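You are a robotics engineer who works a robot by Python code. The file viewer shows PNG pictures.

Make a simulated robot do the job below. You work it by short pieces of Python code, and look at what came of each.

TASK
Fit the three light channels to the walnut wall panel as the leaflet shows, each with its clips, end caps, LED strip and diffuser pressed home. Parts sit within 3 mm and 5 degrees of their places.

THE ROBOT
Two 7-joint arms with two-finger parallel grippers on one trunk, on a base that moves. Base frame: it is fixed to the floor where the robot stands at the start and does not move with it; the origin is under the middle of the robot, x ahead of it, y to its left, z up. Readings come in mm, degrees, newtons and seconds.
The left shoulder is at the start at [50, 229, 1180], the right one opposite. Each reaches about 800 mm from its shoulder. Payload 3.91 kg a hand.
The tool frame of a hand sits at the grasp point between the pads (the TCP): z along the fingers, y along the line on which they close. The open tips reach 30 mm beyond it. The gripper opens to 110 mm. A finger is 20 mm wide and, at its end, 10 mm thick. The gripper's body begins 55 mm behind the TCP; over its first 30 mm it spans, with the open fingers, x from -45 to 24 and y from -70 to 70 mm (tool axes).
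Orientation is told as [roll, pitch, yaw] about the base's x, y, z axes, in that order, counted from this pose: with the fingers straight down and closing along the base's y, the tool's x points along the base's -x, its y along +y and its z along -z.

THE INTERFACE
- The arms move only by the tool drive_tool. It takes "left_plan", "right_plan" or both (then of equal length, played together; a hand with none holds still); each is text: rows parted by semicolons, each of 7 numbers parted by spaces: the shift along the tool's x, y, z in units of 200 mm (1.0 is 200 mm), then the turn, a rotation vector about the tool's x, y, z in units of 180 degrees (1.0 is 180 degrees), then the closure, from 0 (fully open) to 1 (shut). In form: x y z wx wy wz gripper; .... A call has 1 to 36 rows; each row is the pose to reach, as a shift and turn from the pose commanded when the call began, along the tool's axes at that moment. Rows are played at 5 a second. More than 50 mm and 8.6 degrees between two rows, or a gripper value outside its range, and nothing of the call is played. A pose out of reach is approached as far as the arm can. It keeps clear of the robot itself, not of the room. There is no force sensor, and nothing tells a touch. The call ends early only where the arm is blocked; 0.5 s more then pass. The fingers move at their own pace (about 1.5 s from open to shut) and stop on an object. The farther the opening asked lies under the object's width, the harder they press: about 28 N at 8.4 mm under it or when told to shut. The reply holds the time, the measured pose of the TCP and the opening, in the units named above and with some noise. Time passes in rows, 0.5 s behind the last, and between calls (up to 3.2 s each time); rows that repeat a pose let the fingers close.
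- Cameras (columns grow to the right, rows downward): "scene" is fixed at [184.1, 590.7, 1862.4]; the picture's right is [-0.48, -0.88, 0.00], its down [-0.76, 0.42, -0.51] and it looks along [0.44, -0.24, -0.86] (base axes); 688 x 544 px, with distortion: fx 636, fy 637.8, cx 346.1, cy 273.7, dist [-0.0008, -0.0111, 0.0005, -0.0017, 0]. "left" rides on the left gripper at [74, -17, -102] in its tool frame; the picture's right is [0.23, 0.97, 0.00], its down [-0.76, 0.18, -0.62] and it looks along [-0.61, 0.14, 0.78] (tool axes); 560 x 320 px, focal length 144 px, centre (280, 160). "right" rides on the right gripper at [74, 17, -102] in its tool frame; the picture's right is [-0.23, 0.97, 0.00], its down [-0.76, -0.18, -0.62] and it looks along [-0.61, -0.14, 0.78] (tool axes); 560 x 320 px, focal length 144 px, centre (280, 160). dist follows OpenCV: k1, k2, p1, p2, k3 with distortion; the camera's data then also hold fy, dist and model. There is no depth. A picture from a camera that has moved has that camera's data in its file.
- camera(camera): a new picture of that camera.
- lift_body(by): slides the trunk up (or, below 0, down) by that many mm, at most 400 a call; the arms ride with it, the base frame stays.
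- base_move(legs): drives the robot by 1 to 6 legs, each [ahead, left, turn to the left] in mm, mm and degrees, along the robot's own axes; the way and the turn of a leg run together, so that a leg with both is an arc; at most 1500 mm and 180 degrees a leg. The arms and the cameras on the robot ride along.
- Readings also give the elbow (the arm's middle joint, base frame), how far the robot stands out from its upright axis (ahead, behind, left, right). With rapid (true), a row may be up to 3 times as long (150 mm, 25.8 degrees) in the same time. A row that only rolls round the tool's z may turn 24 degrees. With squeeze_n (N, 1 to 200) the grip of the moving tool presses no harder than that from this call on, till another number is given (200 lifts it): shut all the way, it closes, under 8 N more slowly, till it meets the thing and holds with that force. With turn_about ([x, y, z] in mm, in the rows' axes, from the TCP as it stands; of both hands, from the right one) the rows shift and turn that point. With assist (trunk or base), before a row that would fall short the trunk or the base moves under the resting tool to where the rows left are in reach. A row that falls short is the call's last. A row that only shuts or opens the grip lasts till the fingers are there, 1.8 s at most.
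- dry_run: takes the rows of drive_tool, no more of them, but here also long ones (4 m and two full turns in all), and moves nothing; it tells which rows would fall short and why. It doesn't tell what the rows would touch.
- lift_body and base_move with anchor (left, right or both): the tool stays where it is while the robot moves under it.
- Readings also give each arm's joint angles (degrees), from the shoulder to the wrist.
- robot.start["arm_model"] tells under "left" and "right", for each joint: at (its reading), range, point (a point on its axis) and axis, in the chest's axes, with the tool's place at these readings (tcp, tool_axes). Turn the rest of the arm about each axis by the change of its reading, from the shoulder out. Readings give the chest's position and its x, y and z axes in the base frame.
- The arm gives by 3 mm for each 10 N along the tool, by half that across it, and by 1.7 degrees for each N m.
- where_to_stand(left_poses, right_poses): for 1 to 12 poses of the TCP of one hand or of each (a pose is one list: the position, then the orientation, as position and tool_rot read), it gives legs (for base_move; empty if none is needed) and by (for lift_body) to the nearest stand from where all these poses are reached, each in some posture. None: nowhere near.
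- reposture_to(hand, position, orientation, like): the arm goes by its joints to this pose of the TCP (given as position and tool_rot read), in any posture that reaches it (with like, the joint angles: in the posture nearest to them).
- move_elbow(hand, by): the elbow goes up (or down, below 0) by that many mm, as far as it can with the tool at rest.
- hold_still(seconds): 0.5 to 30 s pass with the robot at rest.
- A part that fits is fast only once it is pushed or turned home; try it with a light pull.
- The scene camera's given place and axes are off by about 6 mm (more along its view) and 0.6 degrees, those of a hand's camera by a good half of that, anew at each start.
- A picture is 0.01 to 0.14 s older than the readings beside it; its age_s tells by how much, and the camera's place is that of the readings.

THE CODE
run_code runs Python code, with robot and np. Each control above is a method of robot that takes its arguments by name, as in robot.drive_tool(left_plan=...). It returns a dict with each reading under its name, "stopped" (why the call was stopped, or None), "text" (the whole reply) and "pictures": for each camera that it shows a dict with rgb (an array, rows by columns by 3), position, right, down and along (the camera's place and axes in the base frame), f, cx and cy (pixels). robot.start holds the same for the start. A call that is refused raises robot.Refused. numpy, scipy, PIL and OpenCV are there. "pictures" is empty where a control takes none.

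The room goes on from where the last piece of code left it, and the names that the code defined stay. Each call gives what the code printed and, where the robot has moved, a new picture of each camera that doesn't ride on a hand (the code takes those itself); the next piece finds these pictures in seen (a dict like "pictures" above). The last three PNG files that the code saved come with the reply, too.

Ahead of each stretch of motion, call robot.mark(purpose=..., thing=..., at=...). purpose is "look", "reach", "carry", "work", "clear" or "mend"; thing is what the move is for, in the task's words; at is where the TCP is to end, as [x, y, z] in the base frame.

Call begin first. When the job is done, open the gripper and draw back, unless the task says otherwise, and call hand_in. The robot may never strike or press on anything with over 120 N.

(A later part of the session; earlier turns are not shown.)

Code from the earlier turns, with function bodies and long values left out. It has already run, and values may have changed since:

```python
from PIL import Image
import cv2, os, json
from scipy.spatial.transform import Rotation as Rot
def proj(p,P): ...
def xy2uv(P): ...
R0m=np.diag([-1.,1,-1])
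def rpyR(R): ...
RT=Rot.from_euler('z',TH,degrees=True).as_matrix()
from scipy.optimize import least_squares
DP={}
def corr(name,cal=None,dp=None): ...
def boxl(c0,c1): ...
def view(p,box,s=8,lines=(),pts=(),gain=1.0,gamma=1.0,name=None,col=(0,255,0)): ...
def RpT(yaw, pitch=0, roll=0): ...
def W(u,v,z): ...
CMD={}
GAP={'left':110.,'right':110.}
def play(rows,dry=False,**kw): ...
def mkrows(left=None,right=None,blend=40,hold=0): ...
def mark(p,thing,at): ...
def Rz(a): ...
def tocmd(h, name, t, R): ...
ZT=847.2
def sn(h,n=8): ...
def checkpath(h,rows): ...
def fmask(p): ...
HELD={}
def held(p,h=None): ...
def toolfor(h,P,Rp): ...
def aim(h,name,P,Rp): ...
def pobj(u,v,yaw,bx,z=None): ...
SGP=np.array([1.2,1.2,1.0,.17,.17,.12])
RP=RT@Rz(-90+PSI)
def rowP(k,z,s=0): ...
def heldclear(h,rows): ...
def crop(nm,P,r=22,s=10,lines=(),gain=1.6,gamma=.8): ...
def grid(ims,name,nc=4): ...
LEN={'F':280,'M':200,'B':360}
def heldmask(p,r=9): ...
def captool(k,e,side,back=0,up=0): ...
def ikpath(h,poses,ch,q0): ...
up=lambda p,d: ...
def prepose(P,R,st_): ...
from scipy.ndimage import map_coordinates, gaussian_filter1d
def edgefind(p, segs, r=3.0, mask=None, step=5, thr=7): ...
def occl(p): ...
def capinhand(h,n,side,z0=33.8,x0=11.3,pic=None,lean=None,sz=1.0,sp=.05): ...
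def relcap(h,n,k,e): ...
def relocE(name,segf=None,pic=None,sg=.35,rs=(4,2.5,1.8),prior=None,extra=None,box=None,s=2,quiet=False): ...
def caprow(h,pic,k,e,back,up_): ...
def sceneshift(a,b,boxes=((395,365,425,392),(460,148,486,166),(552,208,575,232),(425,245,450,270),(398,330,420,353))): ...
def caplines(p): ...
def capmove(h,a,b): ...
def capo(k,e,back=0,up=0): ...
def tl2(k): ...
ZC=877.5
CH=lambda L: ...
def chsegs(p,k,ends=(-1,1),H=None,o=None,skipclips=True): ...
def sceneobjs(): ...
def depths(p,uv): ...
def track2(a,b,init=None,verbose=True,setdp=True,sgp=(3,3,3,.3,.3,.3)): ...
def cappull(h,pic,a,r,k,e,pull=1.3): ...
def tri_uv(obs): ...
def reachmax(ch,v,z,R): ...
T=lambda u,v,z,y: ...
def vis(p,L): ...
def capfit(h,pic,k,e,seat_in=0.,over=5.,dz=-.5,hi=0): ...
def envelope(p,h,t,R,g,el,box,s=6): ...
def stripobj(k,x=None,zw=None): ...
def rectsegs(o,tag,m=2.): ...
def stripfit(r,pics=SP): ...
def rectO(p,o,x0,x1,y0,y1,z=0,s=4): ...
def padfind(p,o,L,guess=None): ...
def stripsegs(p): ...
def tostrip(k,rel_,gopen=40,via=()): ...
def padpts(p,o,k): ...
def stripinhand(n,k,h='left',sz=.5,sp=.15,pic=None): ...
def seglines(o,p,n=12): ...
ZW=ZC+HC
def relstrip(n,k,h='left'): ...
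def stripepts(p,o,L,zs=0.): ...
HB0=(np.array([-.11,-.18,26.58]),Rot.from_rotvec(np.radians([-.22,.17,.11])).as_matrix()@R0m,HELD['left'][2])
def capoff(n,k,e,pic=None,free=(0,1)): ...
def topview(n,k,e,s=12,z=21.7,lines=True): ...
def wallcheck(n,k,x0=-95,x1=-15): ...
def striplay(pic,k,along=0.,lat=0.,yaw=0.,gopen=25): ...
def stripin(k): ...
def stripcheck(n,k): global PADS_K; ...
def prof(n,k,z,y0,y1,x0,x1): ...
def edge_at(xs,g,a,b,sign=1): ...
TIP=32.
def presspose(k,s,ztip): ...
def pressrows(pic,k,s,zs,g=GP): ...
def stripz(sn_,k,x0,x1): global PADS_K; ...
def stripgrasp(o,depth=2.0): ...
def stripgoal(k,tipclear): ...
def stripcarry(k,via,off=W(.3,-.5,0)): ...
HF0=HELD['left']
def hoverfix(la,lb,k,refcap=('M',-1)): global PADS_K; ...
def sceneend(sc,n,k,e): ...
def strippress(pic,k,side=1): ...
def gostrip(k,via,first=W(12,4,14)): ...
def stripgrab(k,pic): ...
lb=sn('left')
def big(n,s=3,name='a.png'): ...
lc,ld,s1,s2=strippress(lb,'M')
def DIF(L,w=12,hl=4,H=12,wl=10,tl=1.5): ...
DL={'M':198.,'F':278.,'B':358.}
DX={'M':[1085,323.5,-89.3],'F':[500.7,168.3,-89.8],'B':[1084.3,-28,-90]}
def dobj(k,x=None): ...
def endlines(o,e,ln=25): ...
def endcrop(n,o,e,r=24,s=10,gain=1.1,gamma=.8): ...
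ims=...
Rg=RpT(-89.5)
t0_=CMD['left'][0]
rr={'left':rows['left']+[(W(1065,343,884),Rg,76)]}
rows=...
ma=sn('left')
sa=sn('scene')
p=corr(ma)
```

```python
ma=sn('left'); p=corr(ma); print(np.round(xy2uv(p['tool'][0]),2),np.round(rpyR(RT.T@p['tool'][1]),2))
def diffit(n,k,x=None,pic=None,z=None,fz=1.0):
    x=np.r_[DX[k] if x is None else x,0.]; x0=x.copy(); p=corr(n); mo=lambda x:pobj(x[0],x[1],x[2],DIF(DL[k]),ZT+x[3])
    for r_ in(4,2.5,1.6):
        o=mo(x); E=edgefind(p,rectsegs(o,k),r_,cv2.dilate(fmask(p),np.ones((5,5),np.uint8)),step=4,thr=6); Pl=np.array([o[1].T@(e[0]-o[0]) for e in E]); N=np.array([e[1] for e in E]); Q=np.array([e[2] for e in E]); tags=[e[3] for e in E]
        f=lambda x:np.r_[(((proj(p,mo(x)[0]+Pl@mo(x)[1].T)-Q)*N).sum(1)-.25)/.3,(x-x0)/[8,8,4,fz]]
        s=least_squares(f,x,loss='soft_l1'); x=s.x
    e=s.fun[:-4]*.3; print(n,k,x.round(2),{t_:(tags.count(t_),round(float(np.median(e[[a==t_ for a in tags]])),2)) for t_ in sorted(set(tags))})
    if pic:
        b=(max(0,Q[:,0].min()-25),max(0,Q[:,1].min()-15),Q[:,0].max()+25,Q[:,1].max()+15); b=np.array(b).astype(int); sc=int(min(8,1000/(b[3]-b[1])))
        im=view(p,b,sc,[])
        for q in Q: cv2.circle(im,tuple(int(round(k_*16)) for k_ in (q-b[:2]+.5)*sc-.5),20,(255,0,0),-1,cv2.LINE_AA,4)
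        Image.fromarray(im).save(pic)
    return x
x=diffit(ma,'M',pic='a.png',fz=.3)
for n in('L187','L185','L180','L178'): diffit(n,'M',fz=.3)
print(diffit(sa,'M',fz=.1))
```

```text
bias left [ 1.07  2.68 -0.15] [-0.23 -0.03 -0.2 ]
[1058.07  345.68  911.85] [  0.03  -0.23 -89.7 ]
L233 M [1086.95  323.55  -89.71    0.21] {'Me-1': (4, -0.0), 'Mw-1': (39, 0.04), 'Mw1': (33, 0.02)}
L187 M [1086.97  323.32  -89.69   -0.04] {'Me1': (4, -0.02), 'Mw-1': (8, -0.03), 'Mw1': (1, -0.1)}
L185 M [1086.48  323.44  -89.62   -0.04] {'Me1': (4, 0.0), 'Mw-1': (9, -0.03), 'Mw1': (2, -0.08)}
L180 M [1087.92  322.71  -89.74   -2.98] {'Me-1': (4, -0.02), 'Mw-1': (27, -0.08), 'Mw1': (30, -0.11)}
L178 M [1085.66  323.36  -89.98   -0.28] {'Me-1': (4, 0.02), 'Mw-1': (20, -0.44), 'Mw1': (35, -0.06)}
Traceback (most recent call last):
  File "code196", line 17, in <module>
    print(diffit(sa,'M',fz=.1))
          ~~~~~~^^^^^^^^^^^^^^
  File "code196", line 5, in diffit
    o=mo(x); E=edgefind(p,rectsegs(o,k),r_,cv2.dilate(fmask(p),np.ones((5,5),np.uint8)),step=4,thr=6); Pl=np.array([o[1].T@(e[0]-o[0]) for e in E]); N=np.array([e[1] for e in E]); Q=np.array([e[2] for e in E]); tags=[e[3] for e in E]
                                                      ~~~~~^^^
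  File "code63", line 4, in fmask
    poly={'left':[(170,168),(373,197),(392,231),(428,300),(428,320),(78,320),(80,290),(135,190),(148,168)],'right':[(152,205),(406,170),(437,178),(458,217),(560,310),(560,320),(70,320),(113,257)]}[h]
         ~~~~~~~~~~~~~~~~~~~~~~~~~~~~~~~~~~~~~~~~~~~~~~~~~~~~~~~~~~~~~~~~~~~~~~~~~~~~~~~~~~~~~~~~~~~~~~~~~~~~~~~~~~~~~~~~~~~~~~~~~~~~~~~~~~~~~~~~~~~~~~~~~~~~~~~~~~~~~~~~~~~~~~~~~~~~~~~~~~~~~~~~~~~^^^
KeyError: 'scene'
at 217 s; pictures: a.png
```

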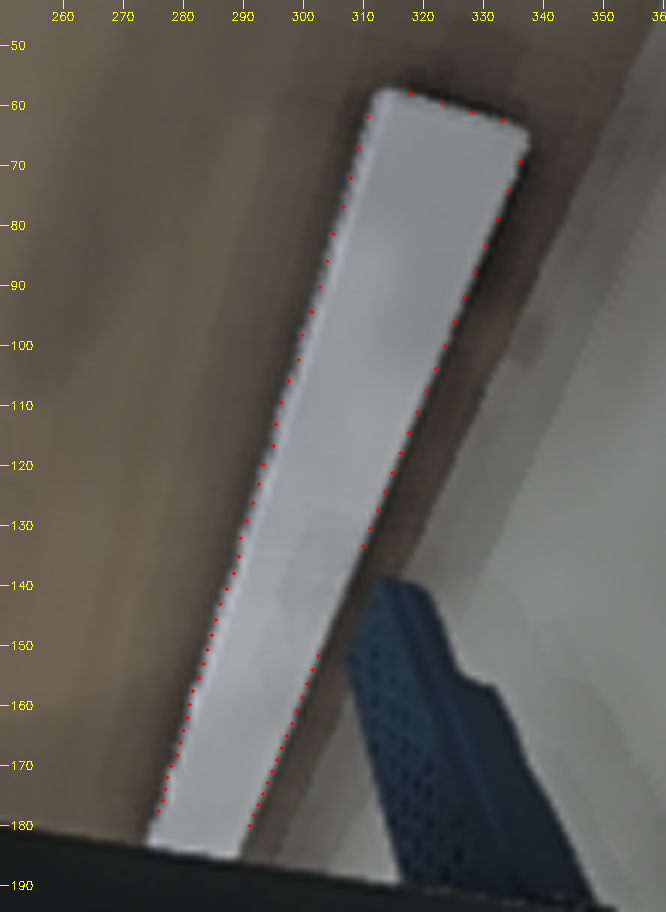

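```python
def difsegs(o,p,tag,m=2.5):
    lo,hi,_=o[2][0]; c=o[1].T@(p['position']-o[0]); P=lambda x,y,z:o[0]+o[1]@[x,y,z]; S=[]
    for s in(-1,1):
        z=lo[2] if s*c[1]>hi[1]+1 else hi[2]
        S.append((P(lo[0]+m,s*hi[1],z),P(hi[0]-m,s*hi[1],z),o[1]@[0,-s,0],tag+'w%d'%s))
        ys=np.linspace(lo[1]+m,hi[1]-m,4); xe=hi[0] if s>0 else lo[0]
        for a,b in zip(ys[:-1],ys[1:]): S.append((P(xe,a,hi[2]),P(xe,b,hi[2]),o[1]@[-s,0,0],tag+'e%d'%s))
    return S
def fm(p,r=5): return None if p['cam']=='scene' else cv2.dilate(fmask(p),np.ones((r,r),np.uint8))
def dots(p,Q,pic,lines=()):
    b=np.array((max(0,Q[:,0].min()-35),max(0,Q[:,1].min()-15),Q[:,0].max()+35,Q[:,1].max()+15)).astype(int); sc=int(min(8,1100/(b[3]-b[1]),1800/(b[2]-b[0])))
    im=view(p,b,sc,lines)
    for q in Q: cv2.circle(im,tuple(int(round(k_*16)) for k_ in (q-b[:2]+.5)*sc-.5),20,(255,0,0),-1,cv2.LINE_AA,4)
    Image.fromarray(im).save(pic)
def diffit(n,k,x=None,pic=None,fz=.5,rs=(4,2.5,1.6),mask=None):
    x=np.r_[DX[k] if x is None else x[:3],0.]; x0=x.copy(); p=corr(n); mo=lambda x:pobj(x[0],x[1],x[2],DIF(DL[k]),ZT+x[3])
    for r_ in rs:
        o=mo(x); E=edgefind(p,difsegs(o,p,k),r_,fm(p) if mask is None else mask,step=4,thr=6); Pl=np.array([o[1].T@(e[0]-o[0]) for e in E]); N=np.array([e[1] for e in E]); Q=np.array([e[2] for e in E]); tags=[e[3] for e in E]
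        f=lambda x:np.r_[(((proj(p,mo(x)[0]+Pl@mo(x)[1].T)-Q)*N).sum(1)-.25)/.3,(x-x0)/[8,8,4,fz]]
        s=least_squares(f,x,loss='soft_l1'); x=s.x
    e=s.fun[:-4]*.3; print(n,k,x.round(2),{t_:(tags.count(t_),round(float(np.median(e[[a==t_ for a in tags]])),2)) for t_ in sorted(set(tags))})
    if pic: dots(p,Q,pic)
    return x
x=diffit(ma,'M',fz=.3); DX['M']=list(x[:3])
Pg=W(1065.5,x[1]+19.5,ZT+5.5+TIP); Rg=RpT(x[2]); tg,Rc=tocmd('left',ma,Pg,Rg); print(xy2uv(tg))
mark('reach','short diffuser',Pg)
rows=mkrows(left=[(tg+[0,0,16],Rc,76,14),(tg,Rc,76,10)],blend=5); checkpath('left',rows['left']); play(rows)
mb=sn('left'); DP[mb]=DP.get(ma,np.zeros(6)).copy(); track2(ma,mb); print(xy2uv(corr(mb)['tool'][0])); diffit(mb,'M',fz=.3); big(mb)
```

```text
L233 M [1089.93  323.45  -89.69   -7.74] {'Me-1': (6, 0.01), 'Mw-1': (43, -0.08), 'Mw1': (35, -0.12)}
[1064.42817599  340.26965255  884.84920756]
left path clearance {'leaf': 157, 'wall': 13, 'low': 8} ik err 0.0 q end [  70.   89. -117.   26.  133.  -71.  -89.]
left at [1063.5  341.3  883.7] [ -0.3   0.1 -89.5] meas-cmd [-0.9  1.1 -1.1] [-0.1  0.3 -0. ] gap 76.0 q [81.5, 87.5, -133.8, 24.2, 139.6, -71.0, -90.7] t 218.0
{"left joints allow a turn about the tool's z of": [80.0, -260.0]}
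bias left [-0.31  0.8  -2.2 ] [-0.14  0.25 -0.02]
 track L233 -> L234 n 52 med 0.32 moved [  7.1   -4.39 -28.94] cmd [  7.43  -2.73 -27.15] rot [0.47 0.46 0.08]
[1065.17196104  341.28990325  882.9085941 ]
L234 M [1089.07  323.65  -89.68   -4.59] {'Me-1': (6, -0.0), 'Mw-1': (36, -0.08), 'Mw1': (26, -0.15)}
at 218 s; pictures: scene, a.png
```

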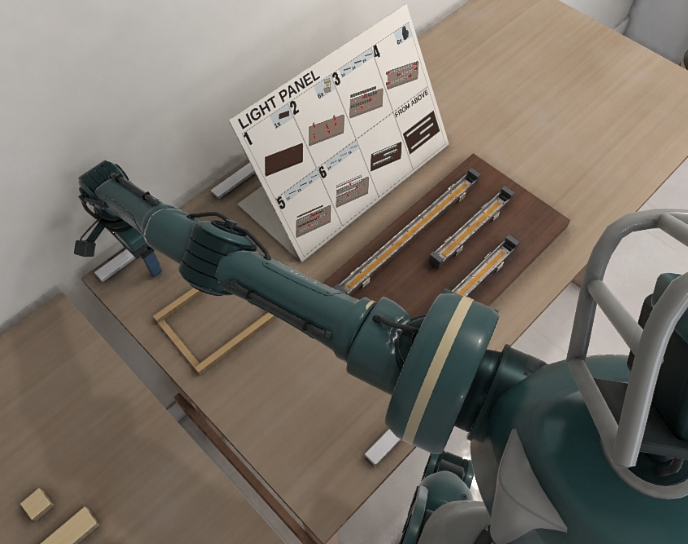

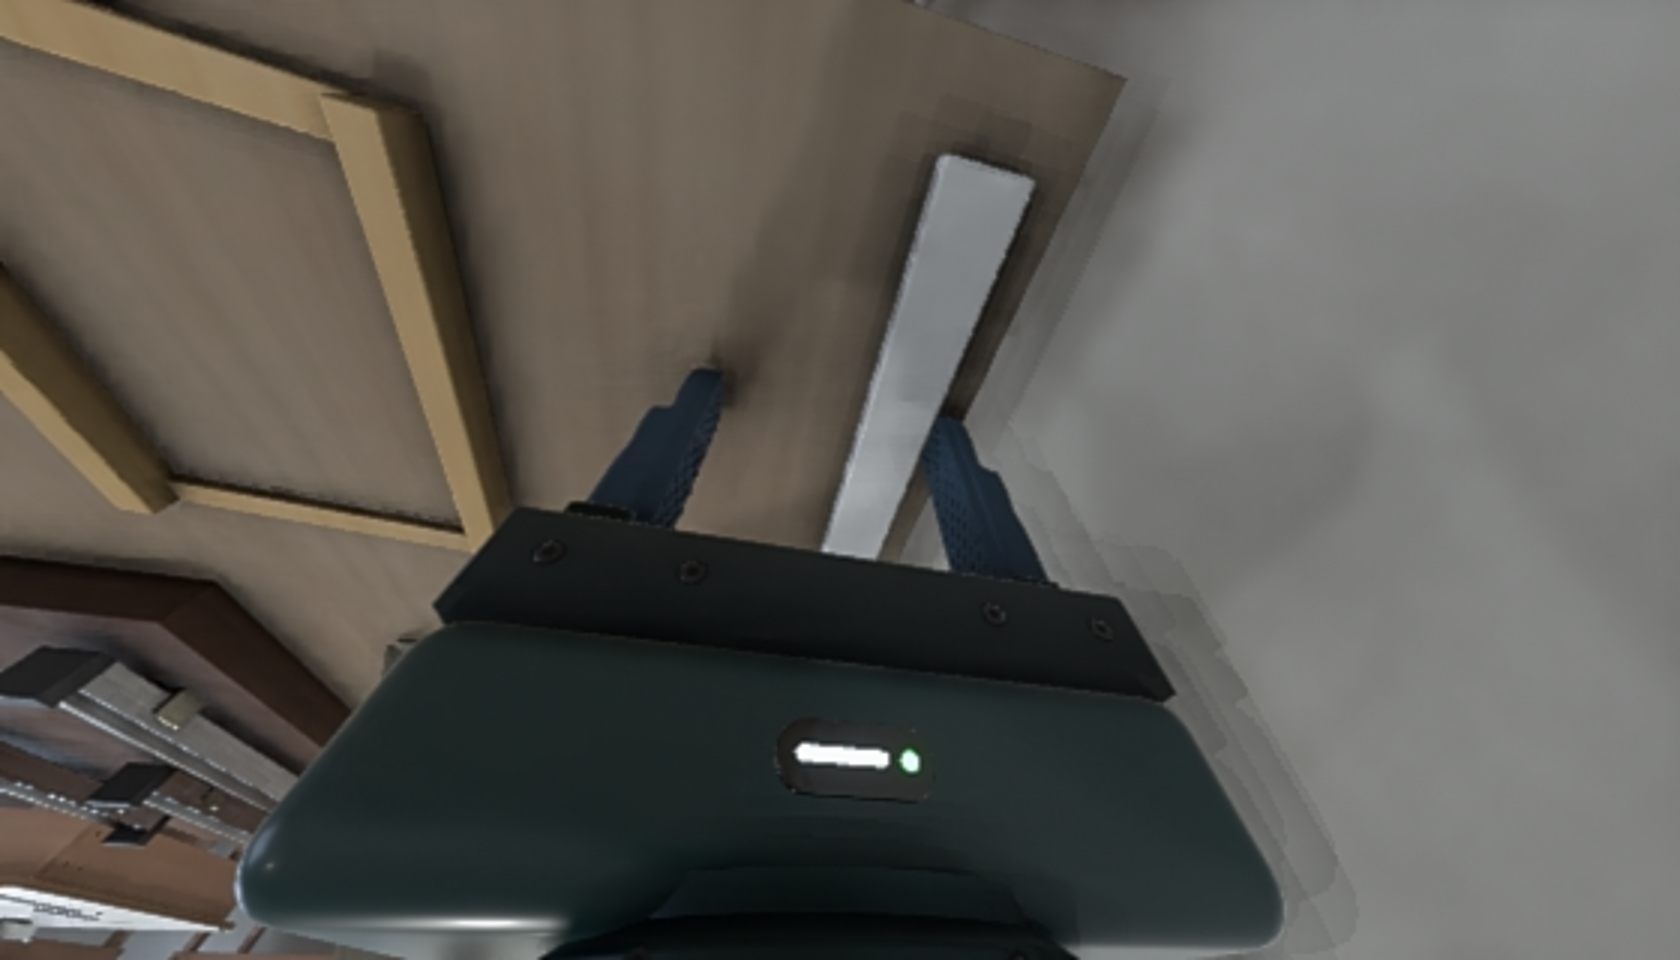

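```python
DX['M']=[1087.2,323.5,-89.7]
t1=tg+[0,0,1.8]
play({'left':[(t1,Rc,60),(t1,Rc,44),(t1,Rc,28),(t1,Rc,12)]})
mc=sn('left'); DP[mc]=DP[mb].copy(); track2(mb,mc); print(xy2uv(corr(mc)['tool'][0])); x=diffit(mc,'M',x=[1065.5,323.5,-89.6],fz=.01,pic='b.png'); big(mc)
```

```text
left at [1065.   340.3  885.4] [  0.    0.5 -89.7] meas-cmd [ 0.6  0.  -1.2] [ 0.3 -0.  -0.2] gap 22.8 q [84.8, 88.9, -132.1, 26.4, 133.7, -70.8, -88.7] t 219.6
{"left joints allow a turn about the tool's z of": [80.0, -260.0]}
bias left [ 0.45 -0.12 -1.41] [ 0.26 -0.02 -0.11]
 track L234 -> L235 n 53 med 0.11 moved [-0.3  -0.17  1.8 ] cmd [0.  0.  1.8] rot [ 0.45 -0.29 -0.  ]
[1064.8737467   341.1203761   884.71248084]
L235 M [1064.2   322.99  -90.39   -0.  ] {'Me-1': (6, 0.05), 'Mw-1': (16, -0.34), 'Mw1': (22, -0.24)}
at 220 s; pictures: scene, b.png, a.png
```

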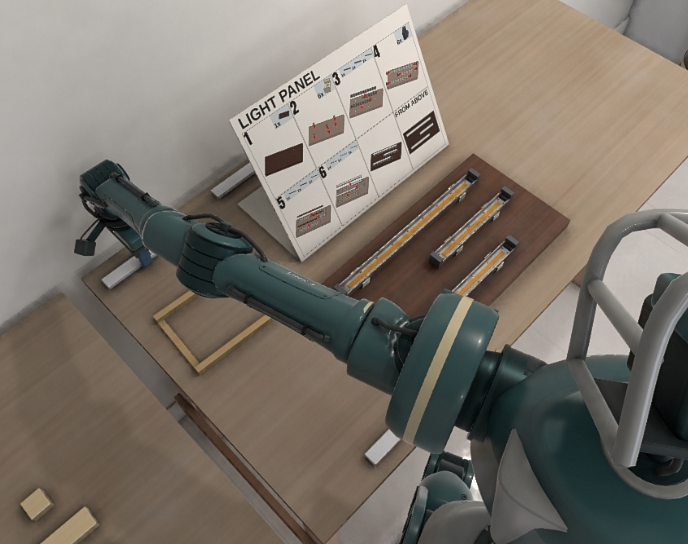

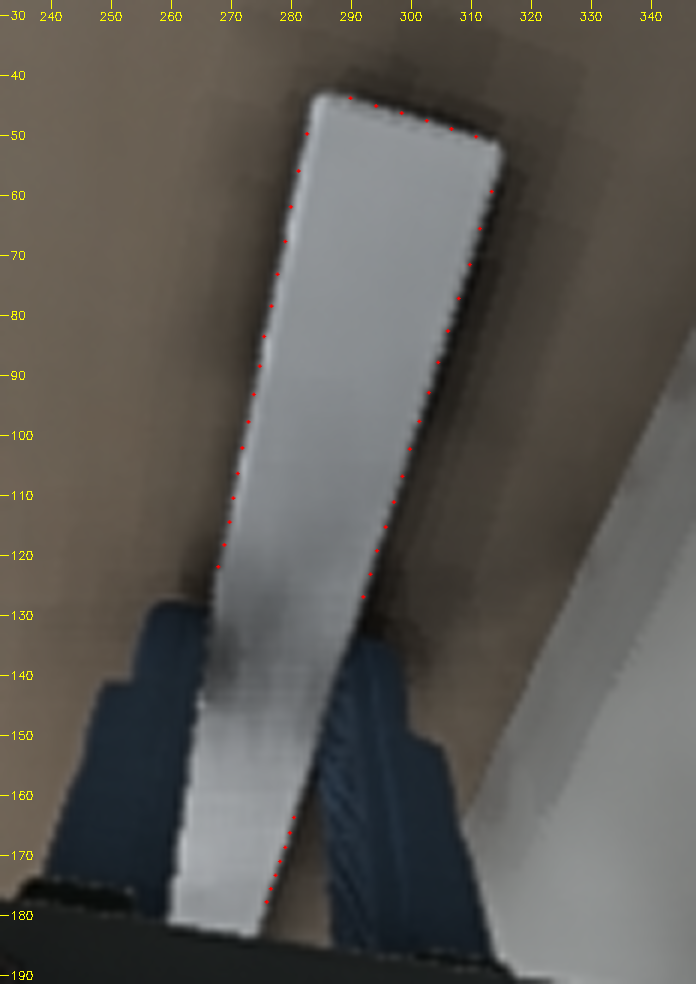

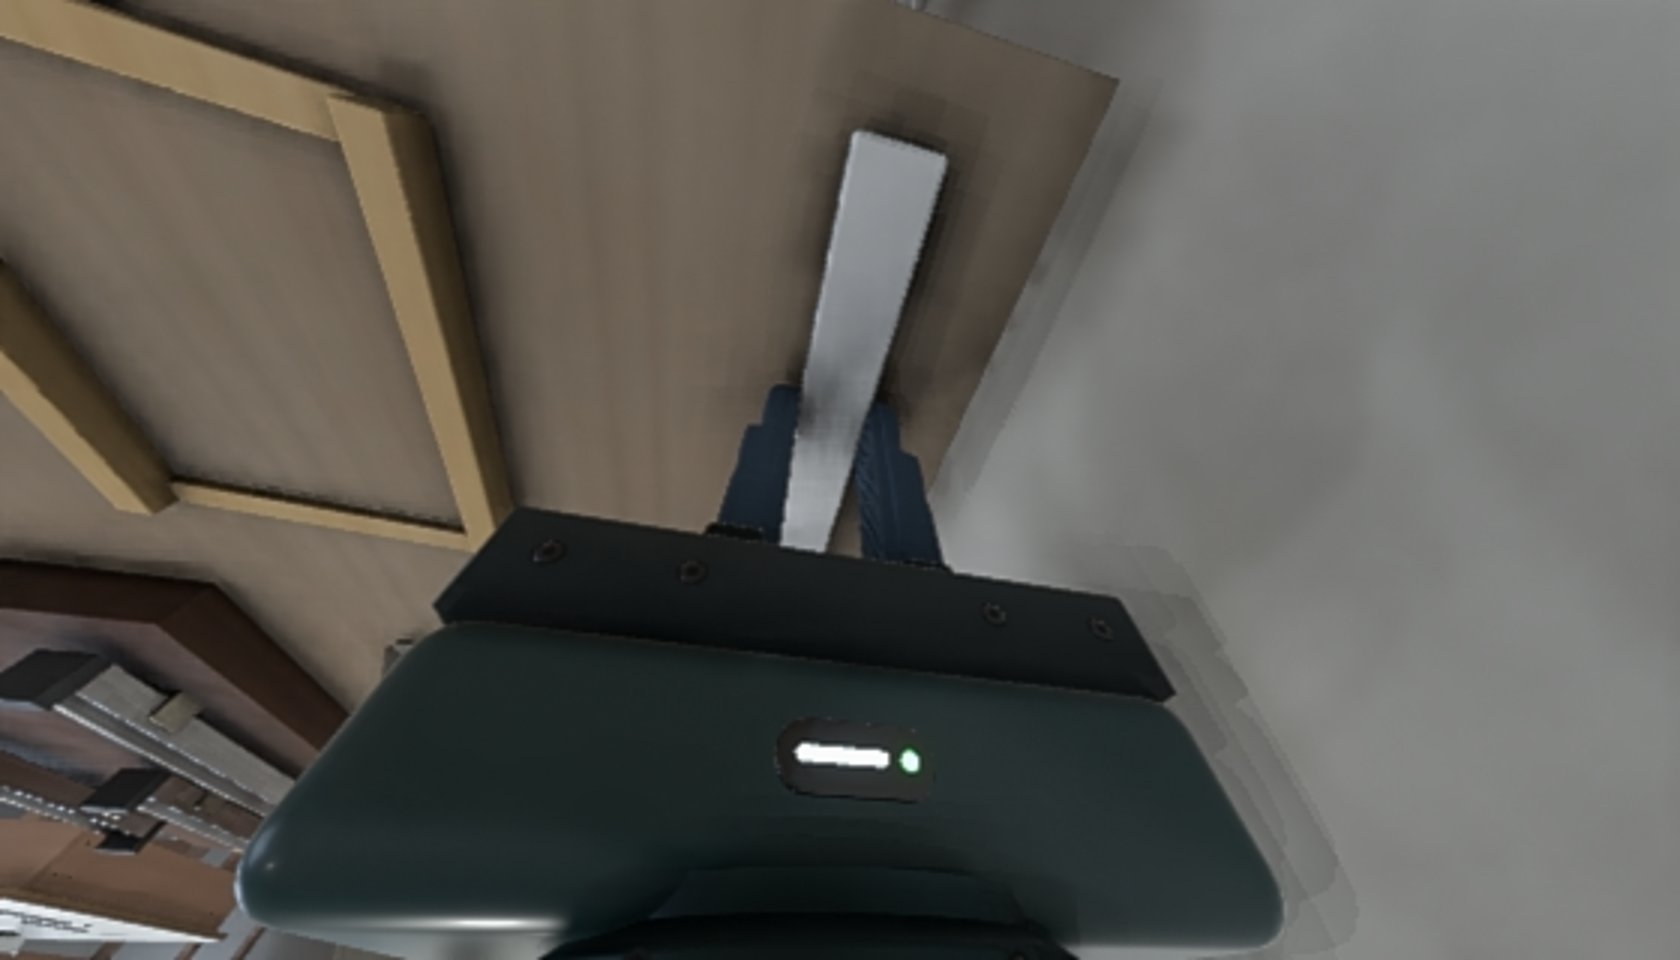

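```python
for H_ in (HB0,HF0): print(H_[0].round(2),np.degrees(Rot.from_matrix(H_[1]@R0m.T).as_rotvec()).round(2))
def difinhand(n,k,h='left',sz=.3,sp=.15,pic=None,mask=None,rs=(3,2,1.6),thr=6,sx=3):
    p=corr(n); t,R=p['tool']; ti,Ri,bx=HELD[h]; x=np.zeros(7)
    mo=lambda x:(t+R@(ti+x[:3]),R@Rot.from_rotvec(np.radians(x[3:6])).as_matrix()@Ri,bx)
    for r_ in rs:
        o=mo(x); E=edgefind(p,difsegs(o,p,k),r_,fm(p,3) if mask is None else mask,step=3,thr=thr); Pl=np.array([o[1].T@(e[0]-o[0]) for e in E]); N=np.array([e[1] for e in E]); Q=np.array([e[2] for e in E]); tags=[e[3] for e in E]
        def f(x):
            o=mo(x); return np.r_[(((proj(p,o[0]+Pl@o[1].T)-Q)*N).sum(1)-x[6])/.3,x/[sx,1,sz,.3,sp,1,.3]]
        s=least_squares(f,x,loss='soft_l1'); x=s.x
    H_=(ti+x[:3],Rot.from_rotvec(np.radians(x[3:6])).as_matrix()@Ri,bx); e=s.fun[:-7]*.3
    print(n,'in hand',H_[0].round(2),'rot',np.degrees(Rot.from_matrix(H_[1]@R0m.T).as_rotvec()).round(2),'chg',x.round(2),{t_:(tags.count(t_),round(float(np.median(e[[a==t_ for a in tags]])),2)) for t_ in sorted(set(tags))},'rms %.2f'%e.std())
    if pic: dots(p,Q,pic)
    return H_
o=pobj(x[0],x[1],x[2],DIF(198)); t,R=corr(mc)['tool']; HELD['left']=(R.T@(o[0]-t),R.T@o[1],o[2]); print(HELD['left'][0],np.degrees(Rot.from_matrix(HELD['left'][1]@R0m.T).as_rotvec()).round(2))
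H1=difinhand(mc,'M')
mc2=sn('left',12); DP[mc2]=DP[mc].copy(); H2=difinhand(mc2,'M')
print(np.round(rpyR(RT.T@R),2))
```

```text
[-0.11 -0.18 26.58] [-0.22  0.17  0.11]
[-0.1  -0.17 26.89] [0.45 0.13 0.3 ]
[-18.58005637  -0.69799078  37.29199541] [-0.15 -0.69  0.77]
L235 in hand [-18.42  -0.48  37.29] rot [-0.15 -0.69  0.6 ] chg [ 0.16  0.22 -0.   -0.    0.   -0.18 -0.05] {'Me-1': (6, 0.04), 'Mw-1': (22, 0.0), 'Mw1': (33, 0.0)} rms 0.10
bias left [ 0.45 -0.12 -1.41] [ 0.26 -0.02 -0.11]
L236 in hand [-18.41  -0.48  37.29] rot [-0.15 -0.69  0.59] chg [ 0.17  0.22 -0.   -0.    0.   -0.18 -0.05] {'Me-1': (6, 0.04), 'Mw-1': (22, 0.0), 'Mw1': (33, 0.0)} rms 0.10
[ -0.14   0.69 -89.62]
at 220 s; pictures: none, as the robot has not moved
```

```python
HELD['left']=H2; HM0=H2
def difgoal(k,z): return rowP(k,z),RP
tl,Rl=toolfor('left',*difgoal('M',904.)); print(xy2uv(tl),rpyR(RT.T@Rl))
t0_=CMD['left'][0]
rows=mkrows(left=[(t0_+W(-3,0,22),None,None,14),(W(990,335,940),None,None,36),(W(795,305,975),Rl),(W(712,90,975),Rl),(tl+W(2,12,22),Rl,None,40),(tl+W(0,-.5,0),Rl,None,12)],blend=45)
checkpath('left',rows['left']); heldclear('left',rows['left']); print(len(rows['left'])); r=play(rows,dry=True)
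for t,R,g in rows['left']: print(np.round(xy2uv(t)),end=' ')
```

```text
[ 661.75988504 -115.91084064  941.50837785] [ -0.14281947   0.68893657 -88.80613247]
left path clearance {'leaf': 121, 'wall': 14, 'low': 17} ik err 0.0 q end [ 77.  58. -82. 103.  83. -90.  27.]
held part: leaflet 68, max u 1075
22
every row is in reach
[1063.  340.  894.] [1060.  340.  907.] [1031.  338.  922.] [999. 335. 935.] [960. 330. 945.] [918. 324. 953.] [876. 318. 960.] [834. 311. 968.] [797. 292. 974.] [776. 255. 975.] [760. 215. 975.] [745. 175. 975.] [729. 135. 975.] [715.  94. 974.] [704.  57. 973.] [695.  20. 971.] [685. -17. 969.] [676. -54. 966.] [667. -91. 964.] [ 663. -108.  956.] [ 662. -114.  946.] [ 662. -116.  942.]
at 220 s; pictures: scene
```

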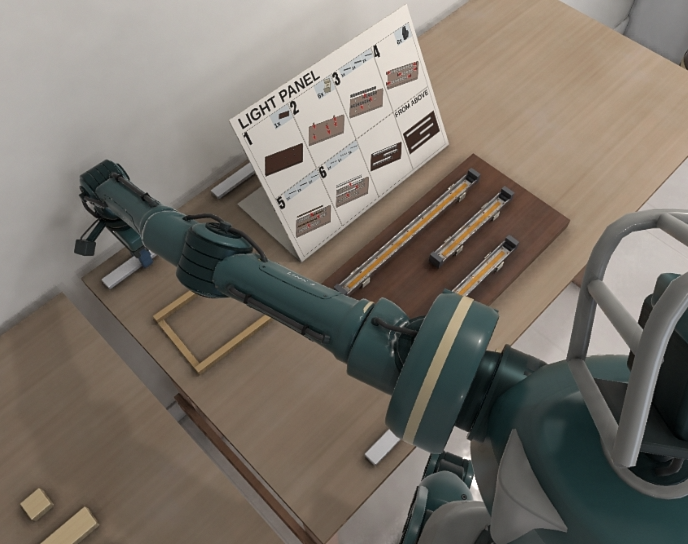

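```python
mark('carry','short diffuser',tl); play(rows)
na=sn('left'); sb=sn('scene')
relocE(na,pic='a.png',box=(100,0,500,200),s=4,prior=SGP*np.array([2,2,1,1,1,2]))
```

```text
left at [ 662.2 -114.9  941.6] [ -0.1   0.6 -89. ] meas-cmd [0.5 1.6 0.1] [-0.1 -0.  -0.2] gap 22.8 q [76.8, 58.0, -82.1, 102.9, 82.9, -88.8, 26.5] t 224.5
{"left joints allow a turn about the tool's z of": [200.0, -140.0]}
bias left [0.6  0.39 0.2 ] [-0.11 -0.03 -0.16]
L237 tool [ 662.04 -116.03  941.72] [ -0.12   0.57 -88.71] dp [-0.32 -0.    0.01 -0.01  0.01  0.26  0.23] {'Bw-1': (31, -0.04), 'Bw1': (34, -0.01), 'Fw-1': (16, -0.07), 'Fw1': (17, 0.05)}
at 224 s; pictures: scene, a.png
```

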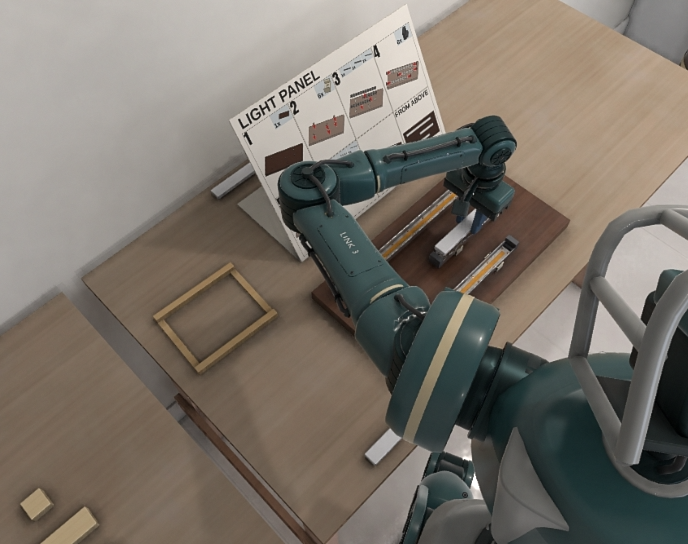

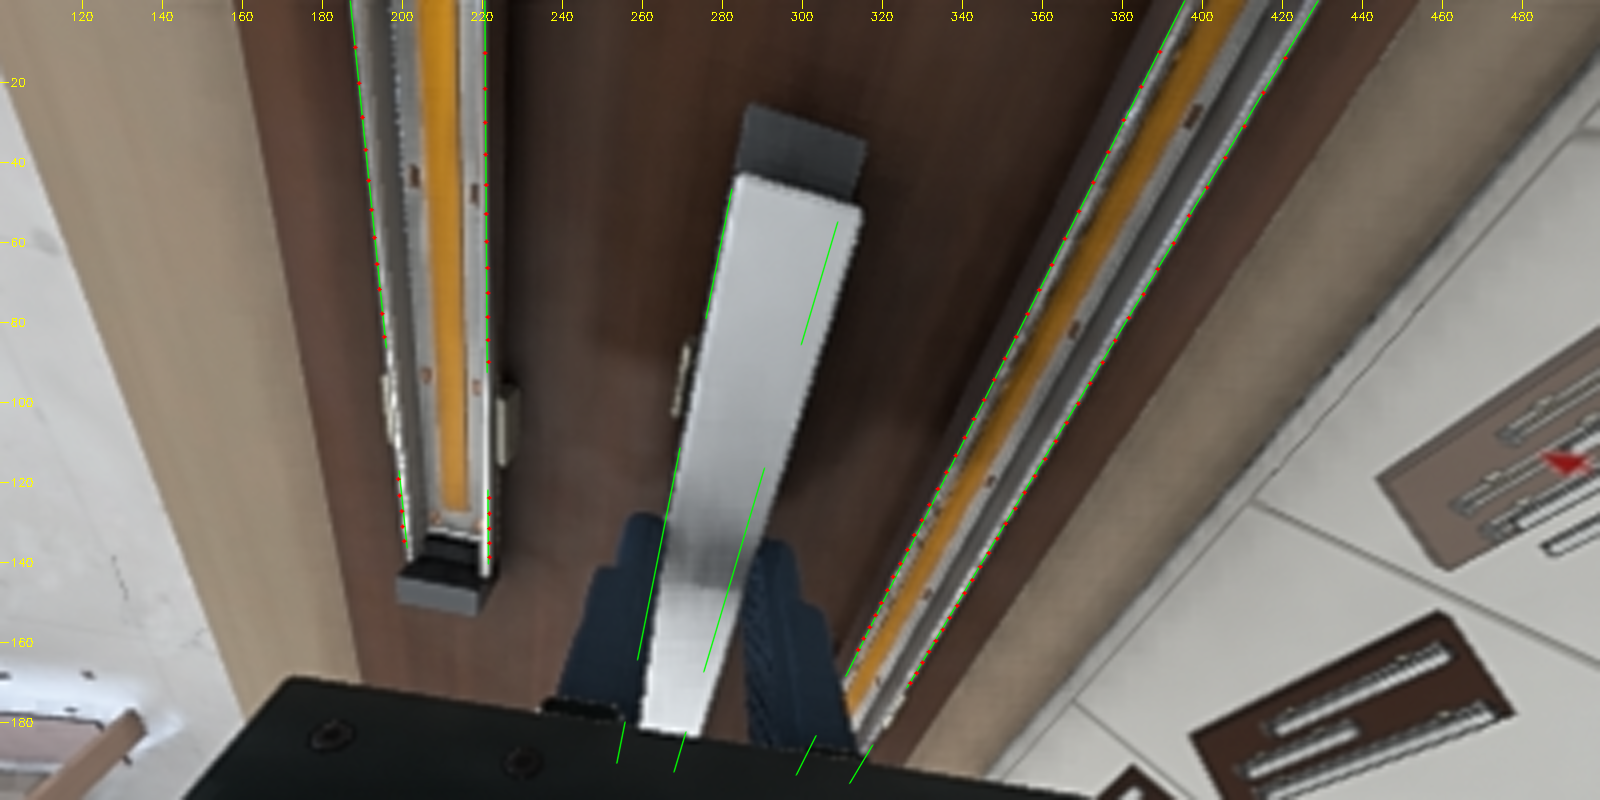

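```python
HELD['left']=difinhand(na,'M',thr=8)
def reldif(n,k,h='left'):
    o=held(corr(n),h); d=RP.T@(o[0]-rowP(k,ZW-4)); e=np.degrees(Rot.from_matrix(RP.T@o[1]).as_rotvec()); print(n,'diffuser: right %.2f far %.2f above seat %.2f rot %s'%(*d,e.round(2))); return d,e
reldif(na,'M')
p=corr(na); o=capo('M',-1); oh=held(p)
def toprect(o):
    lo,hi,_=o[2][0]; c=[o[0]+o[1]@[x,y,hi[2]] for x,y in((lo[0],lo[1]),(hi[0],lo[1]),(hi[0],hi[1]),(lo[0],hi[1]))]; return [(c[i],c[(i+1)%4]) for i in range(4)]
view(p,(270,15,330,70),16,toprect(o)+[(a,b,(255,0,0)) for a,b in endlines(oh,-1)],gain=1.5,gamma=.8,name='a.png')
def capsegs(k,e):
    o=capo(k,e); P=lambda x,y:o[0]+o[1]@[x,y,21.7]; return o,P
y=capoff(na,'F',1,'b.png')
```

```text
L237 in hand [-18.63  -0.61  37.26] rot [-0.14 -0.66  0.55] chg [-0.22 -0.13 -0.03  0.01  0.03 -0.04  0.07] {'Me-1': (6, -0.01), 'Mw-1': (22, 0.02), 'Mw1': (32, 0.01)} rms 0.09
L237 diffuser: right 0.41 far 0.19 above seat 16.77 rot [ 0.01 -0.09  0.14]
L237 cap F 1 appears shifted right 0.20 far 0.05
at 224 s; pictures: a.png, b.png
```

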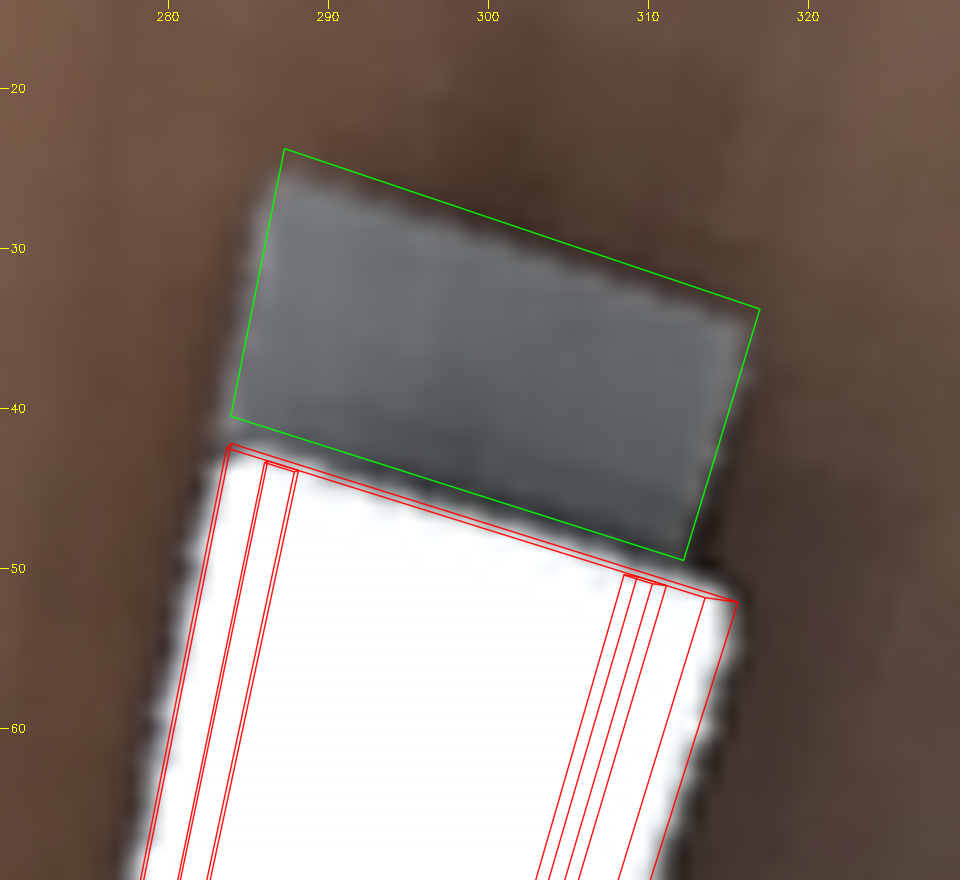

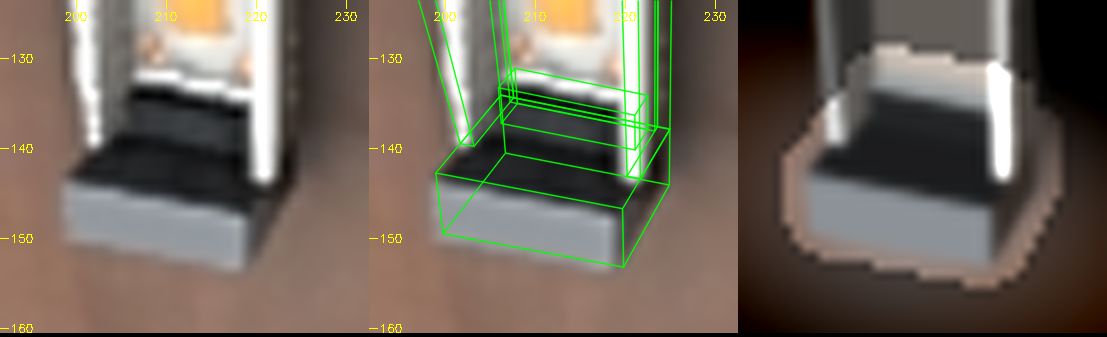

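```python
def capedge(n,k,e,which='outer',z=21.7):
    # along-position of a cap's top edge, against the model (+ = right)
    p=corr(n); o=(rowP(k,ZC),RP,None); x0=e*(LEN[k]/2+(10 if which=='outer' else 0)); im,ok,xs,ys=rectO(p,o,x0-4,x0+4,-8,8,z,10)
    if not ok.all(): return None
    g=im[...,2].mean(0); d=np.abs(np.gradient(gaussian_filter1d(g,2))); d[:8]=0; d[-8:]=0; w=np.clip(d-.5*d.max(),0,None); return round(float(xs@w/w.sum()-x0),2)
print(capedge(na,'M',-1),capedge(na,'F',1),capedge(na,'F',1,'inner'),capedge(ld,'M',-1,'inner'),capedge(lb,'M',-1,'inner'),capedge(ld,'F',1),capedge(ld,'F',1,'inner'))
dx=capedge(na,'M',-1); DP[na][:3]-=RP@[dx,0,0]; print(capedge(na,'M',-1)); reldif(na,'M')
```

```text
0.69 1.42 1.4 None None 1.56 1.6
-0.01
L237 diffuser: right -0.28 far 0.19 above seat 16.77 rot [ 0.01 -0.09  0.14]
at 224 s; pictures: none, as the robot has not moved
```

```python
def difrow(pic,k,above,along=0.,lat=0.,yaw=0.,pitch=0.,g=None):
    t,R=aim('left',pic,rowP(k,ZW-4+above)+RP@[along,lat,0],RP@Rz(yaw)@Rot.from_euler('y',pitch,degrees=True).as_matrix()); return (t,R,GAP['left'] if g is None else g)
mark('carry','short diffuser',difrow(na,'M',2)[0])
play({'left':[difrow(na,'M',z,lat=-.1) for z in (14,10,6.5)]})
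nb=sn('left'); DP[nb]=DP[na].copy(); relocE(nb,prior=SGP*np.array([2,2,1,1,1,2])); dx=capedge(nb,'M',-1); print('cap',dx); DP[nb][:3]-=RP@[dx,0,0]
HELD['left']=difinhand(nb,'M',thr=8); reldif(nb,'M'); sc=sn('scene'); view(corr(nb),(200,0,380,190),6,name='a.png');
```

```text
left at [ 661.7 -116.9  932.2] [ -0.2   0.6 -89. ] meas-cmd [ 0.2 -0.1  0.9] [-0.2  0.  -0.1] gap 22.8 q [75.6, 57.8, -82.5, 102.4, 82.0, -87.6, 26.4] t 225.4
{"left joints allow a turn about the tool's z of": [200.0, -140.0]}
bias left [ 0.42 -0.32  0.48] [-0.12  0.06 -0.03]
L239 tool [ 661.85 -117.07  930.92] [ -0.24   0.62 -88.66] dp [-0.09 -0.   -0.82 -0.05  0.03  0.33  0.18] {'Bw-1': (31, -0.06), 'Bw1': (34, -0.0), 'Fw-1': (16, -0.1), 'Fw1': (17, -0.03)}
cap 1.14
L239 in hand [-18.73  -0.6   37.25] rot [-0.13 -0.65  0.55] chg [-0.1   0.01 -0.01  0.    0.01  0.    0.09] {'Me-1': (6, -0.03), 'Mw-1': (22, 0.03), 'Mw1': (32, -0.01)} rms 0.10
L239 diffuser: right 0.38 far -0.05 above seat 5.97 rot [-0.11 -0.04  0.19]
at 225 s; pictures: scene, a.png
```

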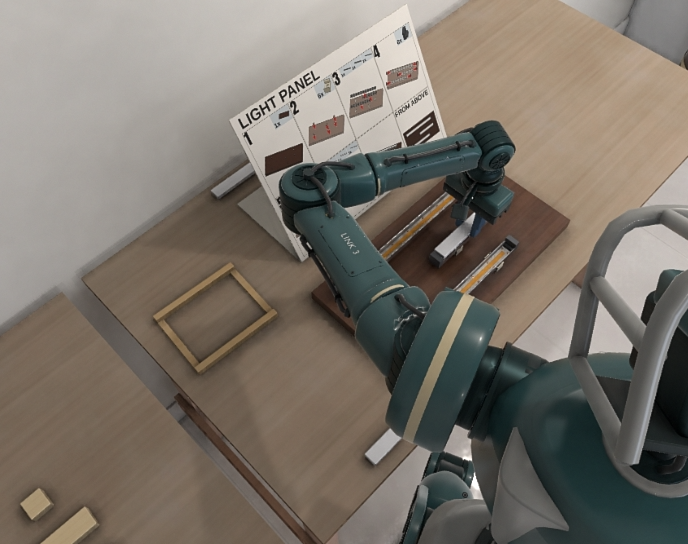

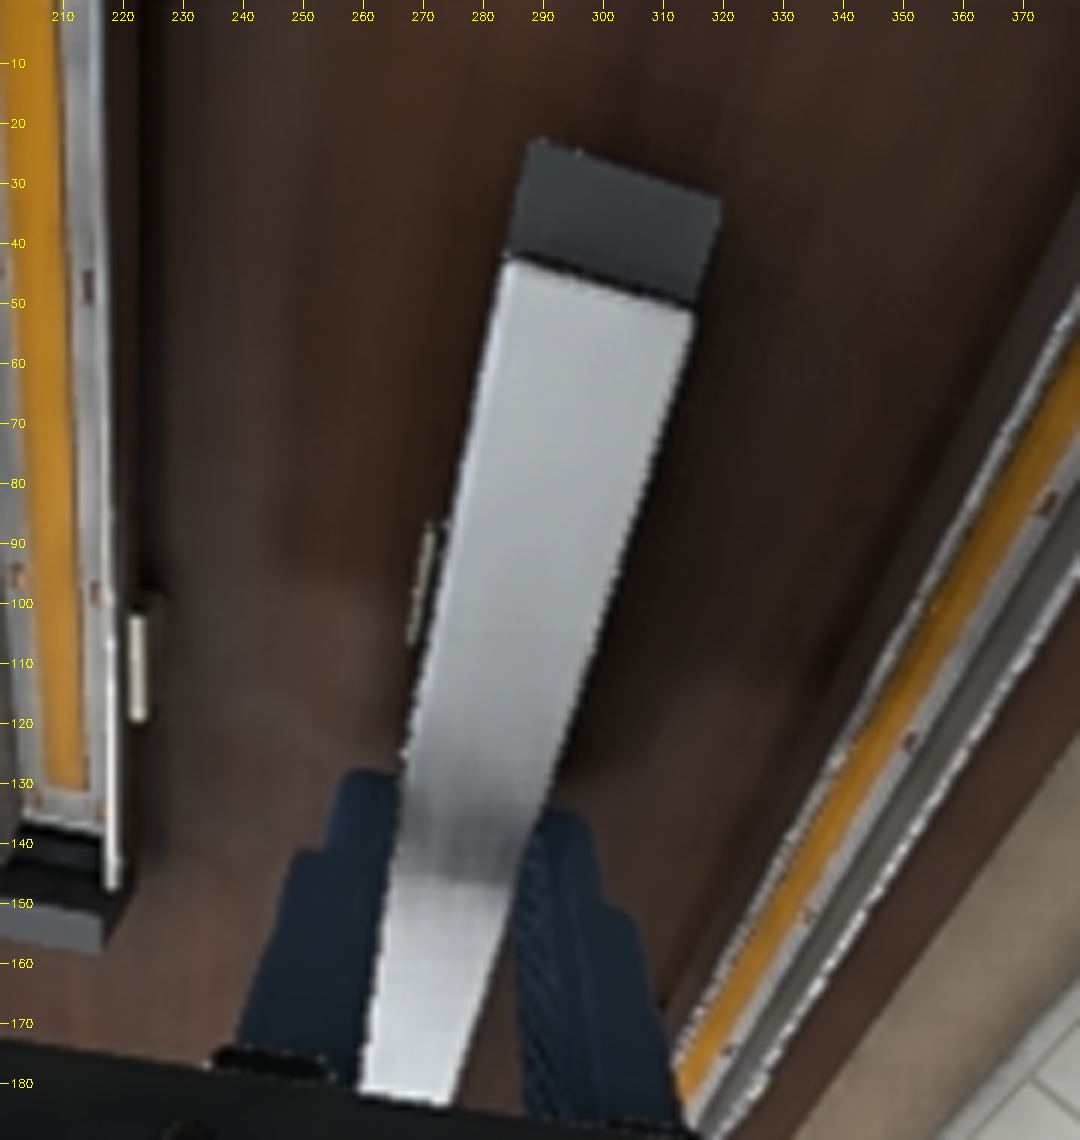

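```python
mark('work','short diffuser',difrow(nb,'M',0)[0])
play({'left':[difrow(nb,'M',z,lat=-.05,along=.1) for z in (3.5,1,-1.5)]})
nc=sn('left'); DP[nc]=DP[nb].copy(); track2(nb,nc); HELD['left']=difinhand(nc,'M',thr=8); reldif(nc,'M'); print(capedge(nc,'M',-1)); sd=sn('scene'); view(corr(nc),(200,0,380,190),6,name='a.png');
```

```text
left at [ 660.2 -114.7  925.2] [  0.    0.5 -89.1] meas-cmd [-1.3  1.8  1.4] [-0.3 -0.   0. ] gap 22.8 q [75.0, 57.6, -82.6, 102.3, 81.3, -86.9, 26.3] t 226.3
{"left joints allow a turn about the tool's z of": [190.0, -140.0]}
bias left [-0.78  0.5   1.69] [-0.33 -0.04  0.02]
 track L239 -> L241 n 93 med 0.05 moved [-0.39  0.4  -5.21] cmd [-0.01  0.26 -7.46] rot [-0.08 -0.19 -0.13]
L241 in hand [-18.91  -0.51  37.25] rot [-0.13 -0.65  0.49] chg [-0.18  0.09 -0.    0.   -0.   -0.06  0.03] {'Me-1': (6, -0.03), 'Mw-1': (22, 0.01), 'Mw1': (32, -0.01)} rms 0.12
L241 diffuser: right 0.20 far -0.27 above seat 0.79 rot [ 0.07 -0.12  0.13]
-0.01
at 226 s; pictures: scene, a.png
```

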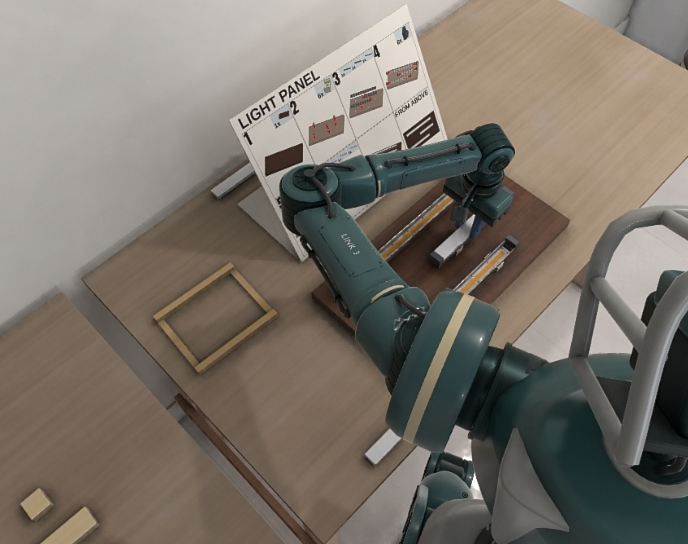

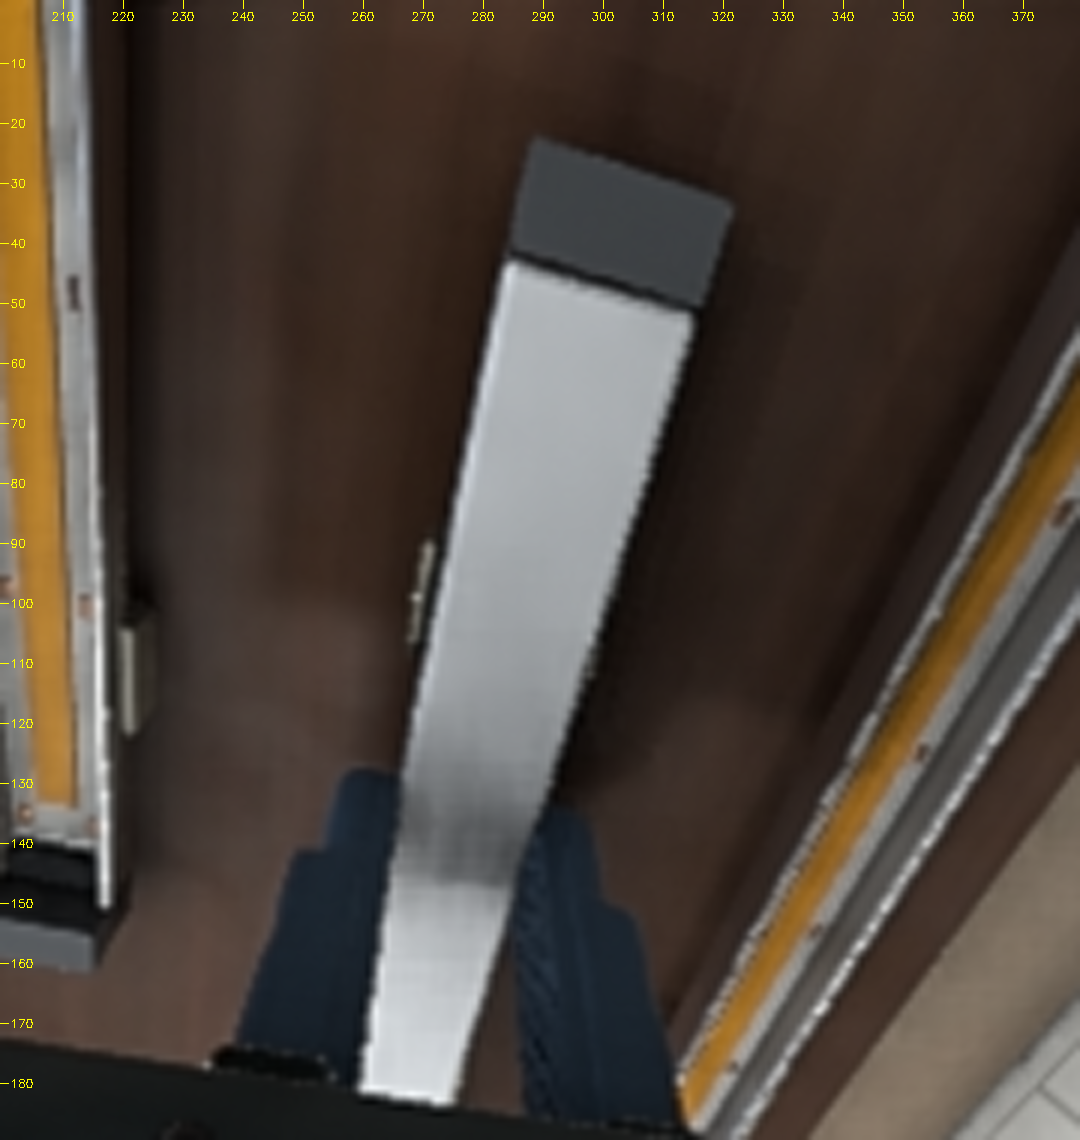

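```python
def difz(sc,k,x0,x1,e=-1):
    # scene view rectified at the seated top: far edge y, near edge y, end x
    o=(rowP(k,ZW+8),RP,None); p=corr(sc); out=[]
    im,ok,xs,ys=rectO(p,o,x0,x1,6,18,0,8); g=im.mean(2).mean(1); d=np.gradient(g); w=np.clip(d-.4*d.max(),0,None); out.append(ys@w/w.sum())
    xe=e*(LEN[k]/2-1); im,ok,xs,ys=rectO(p,o,xe-6,xe+6,-7,7,0,8); g=im.mean(2).mean(0); d=-e*np.gradient(g); w=np.clip(d-.4*d.max(),0,None); out.append(xs@w/w.sum()-xe)
    return np.round(out,2)
print([difz(s,'M',-90,-50) for s in (sb,sc,sd)])
play({'left':[difrow(nb,'M',z,lat=-.05,along=.1) for z in (-6,-11.5)]})
nd=sn('left'); DP[nd]=DP[nc].copy(); track2(nc,nd); H_=difinhand(nd,'M',thr=8,sz=1.5); reldif(nd,'M'); se=sn('scene'); print(difz(se,'M',-90,-50)); view(corr(nd),(200,0,380,190),6,name='a.png');
grid([topview(s,'M',-1) for s in (sa,sc,sd,se)],'b.png',2)
```

```text
[array([16.99,  4.08]), array([13.06,  3.02]), array([11.06, -0.  ])]
left at [ 660.1 -114.6  925.1] [  0.    0.4 -89.1] meas-cmd [-1.3  1.7 11.3] [-0.4 -0.   0.1] gap 22.8 q [74.7, 57.5, -82.5, 102.0, 81.1, -86.8, 26.1] t 227.0
{"left joints allow a turn about the tool's z of": [200.0, -140.0]}
bias left [-0.54  0.45 11.22] [-0.45 -0.1   0.08]
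 track L241 -> L243 n 108 med 0.03 moved [-0.06  0.15 -0.08] cmd [ -0.07   0.17 -10.  ] rot [-0.18 -0.08 -0.01]
L243 in hand [-18.93  -0.5   37.23] rot [-0.13 -0.65  0.48] chg [-0.02  0.01 -0.02  0.   -0.   -0.01  0.02] {'Me-1': (6, -0.03), 'Mw-1': (22, 0.01), 'Mw1': (32, -0.01)} rms 0.13
L243 diffuser: right 0.17 far -0.28 above seat 0.77 rot [ 0.15 -0.3   0.12]
[10.98 -0.3 ]
at 227 s; pictures: scene, a.png, b.png
```

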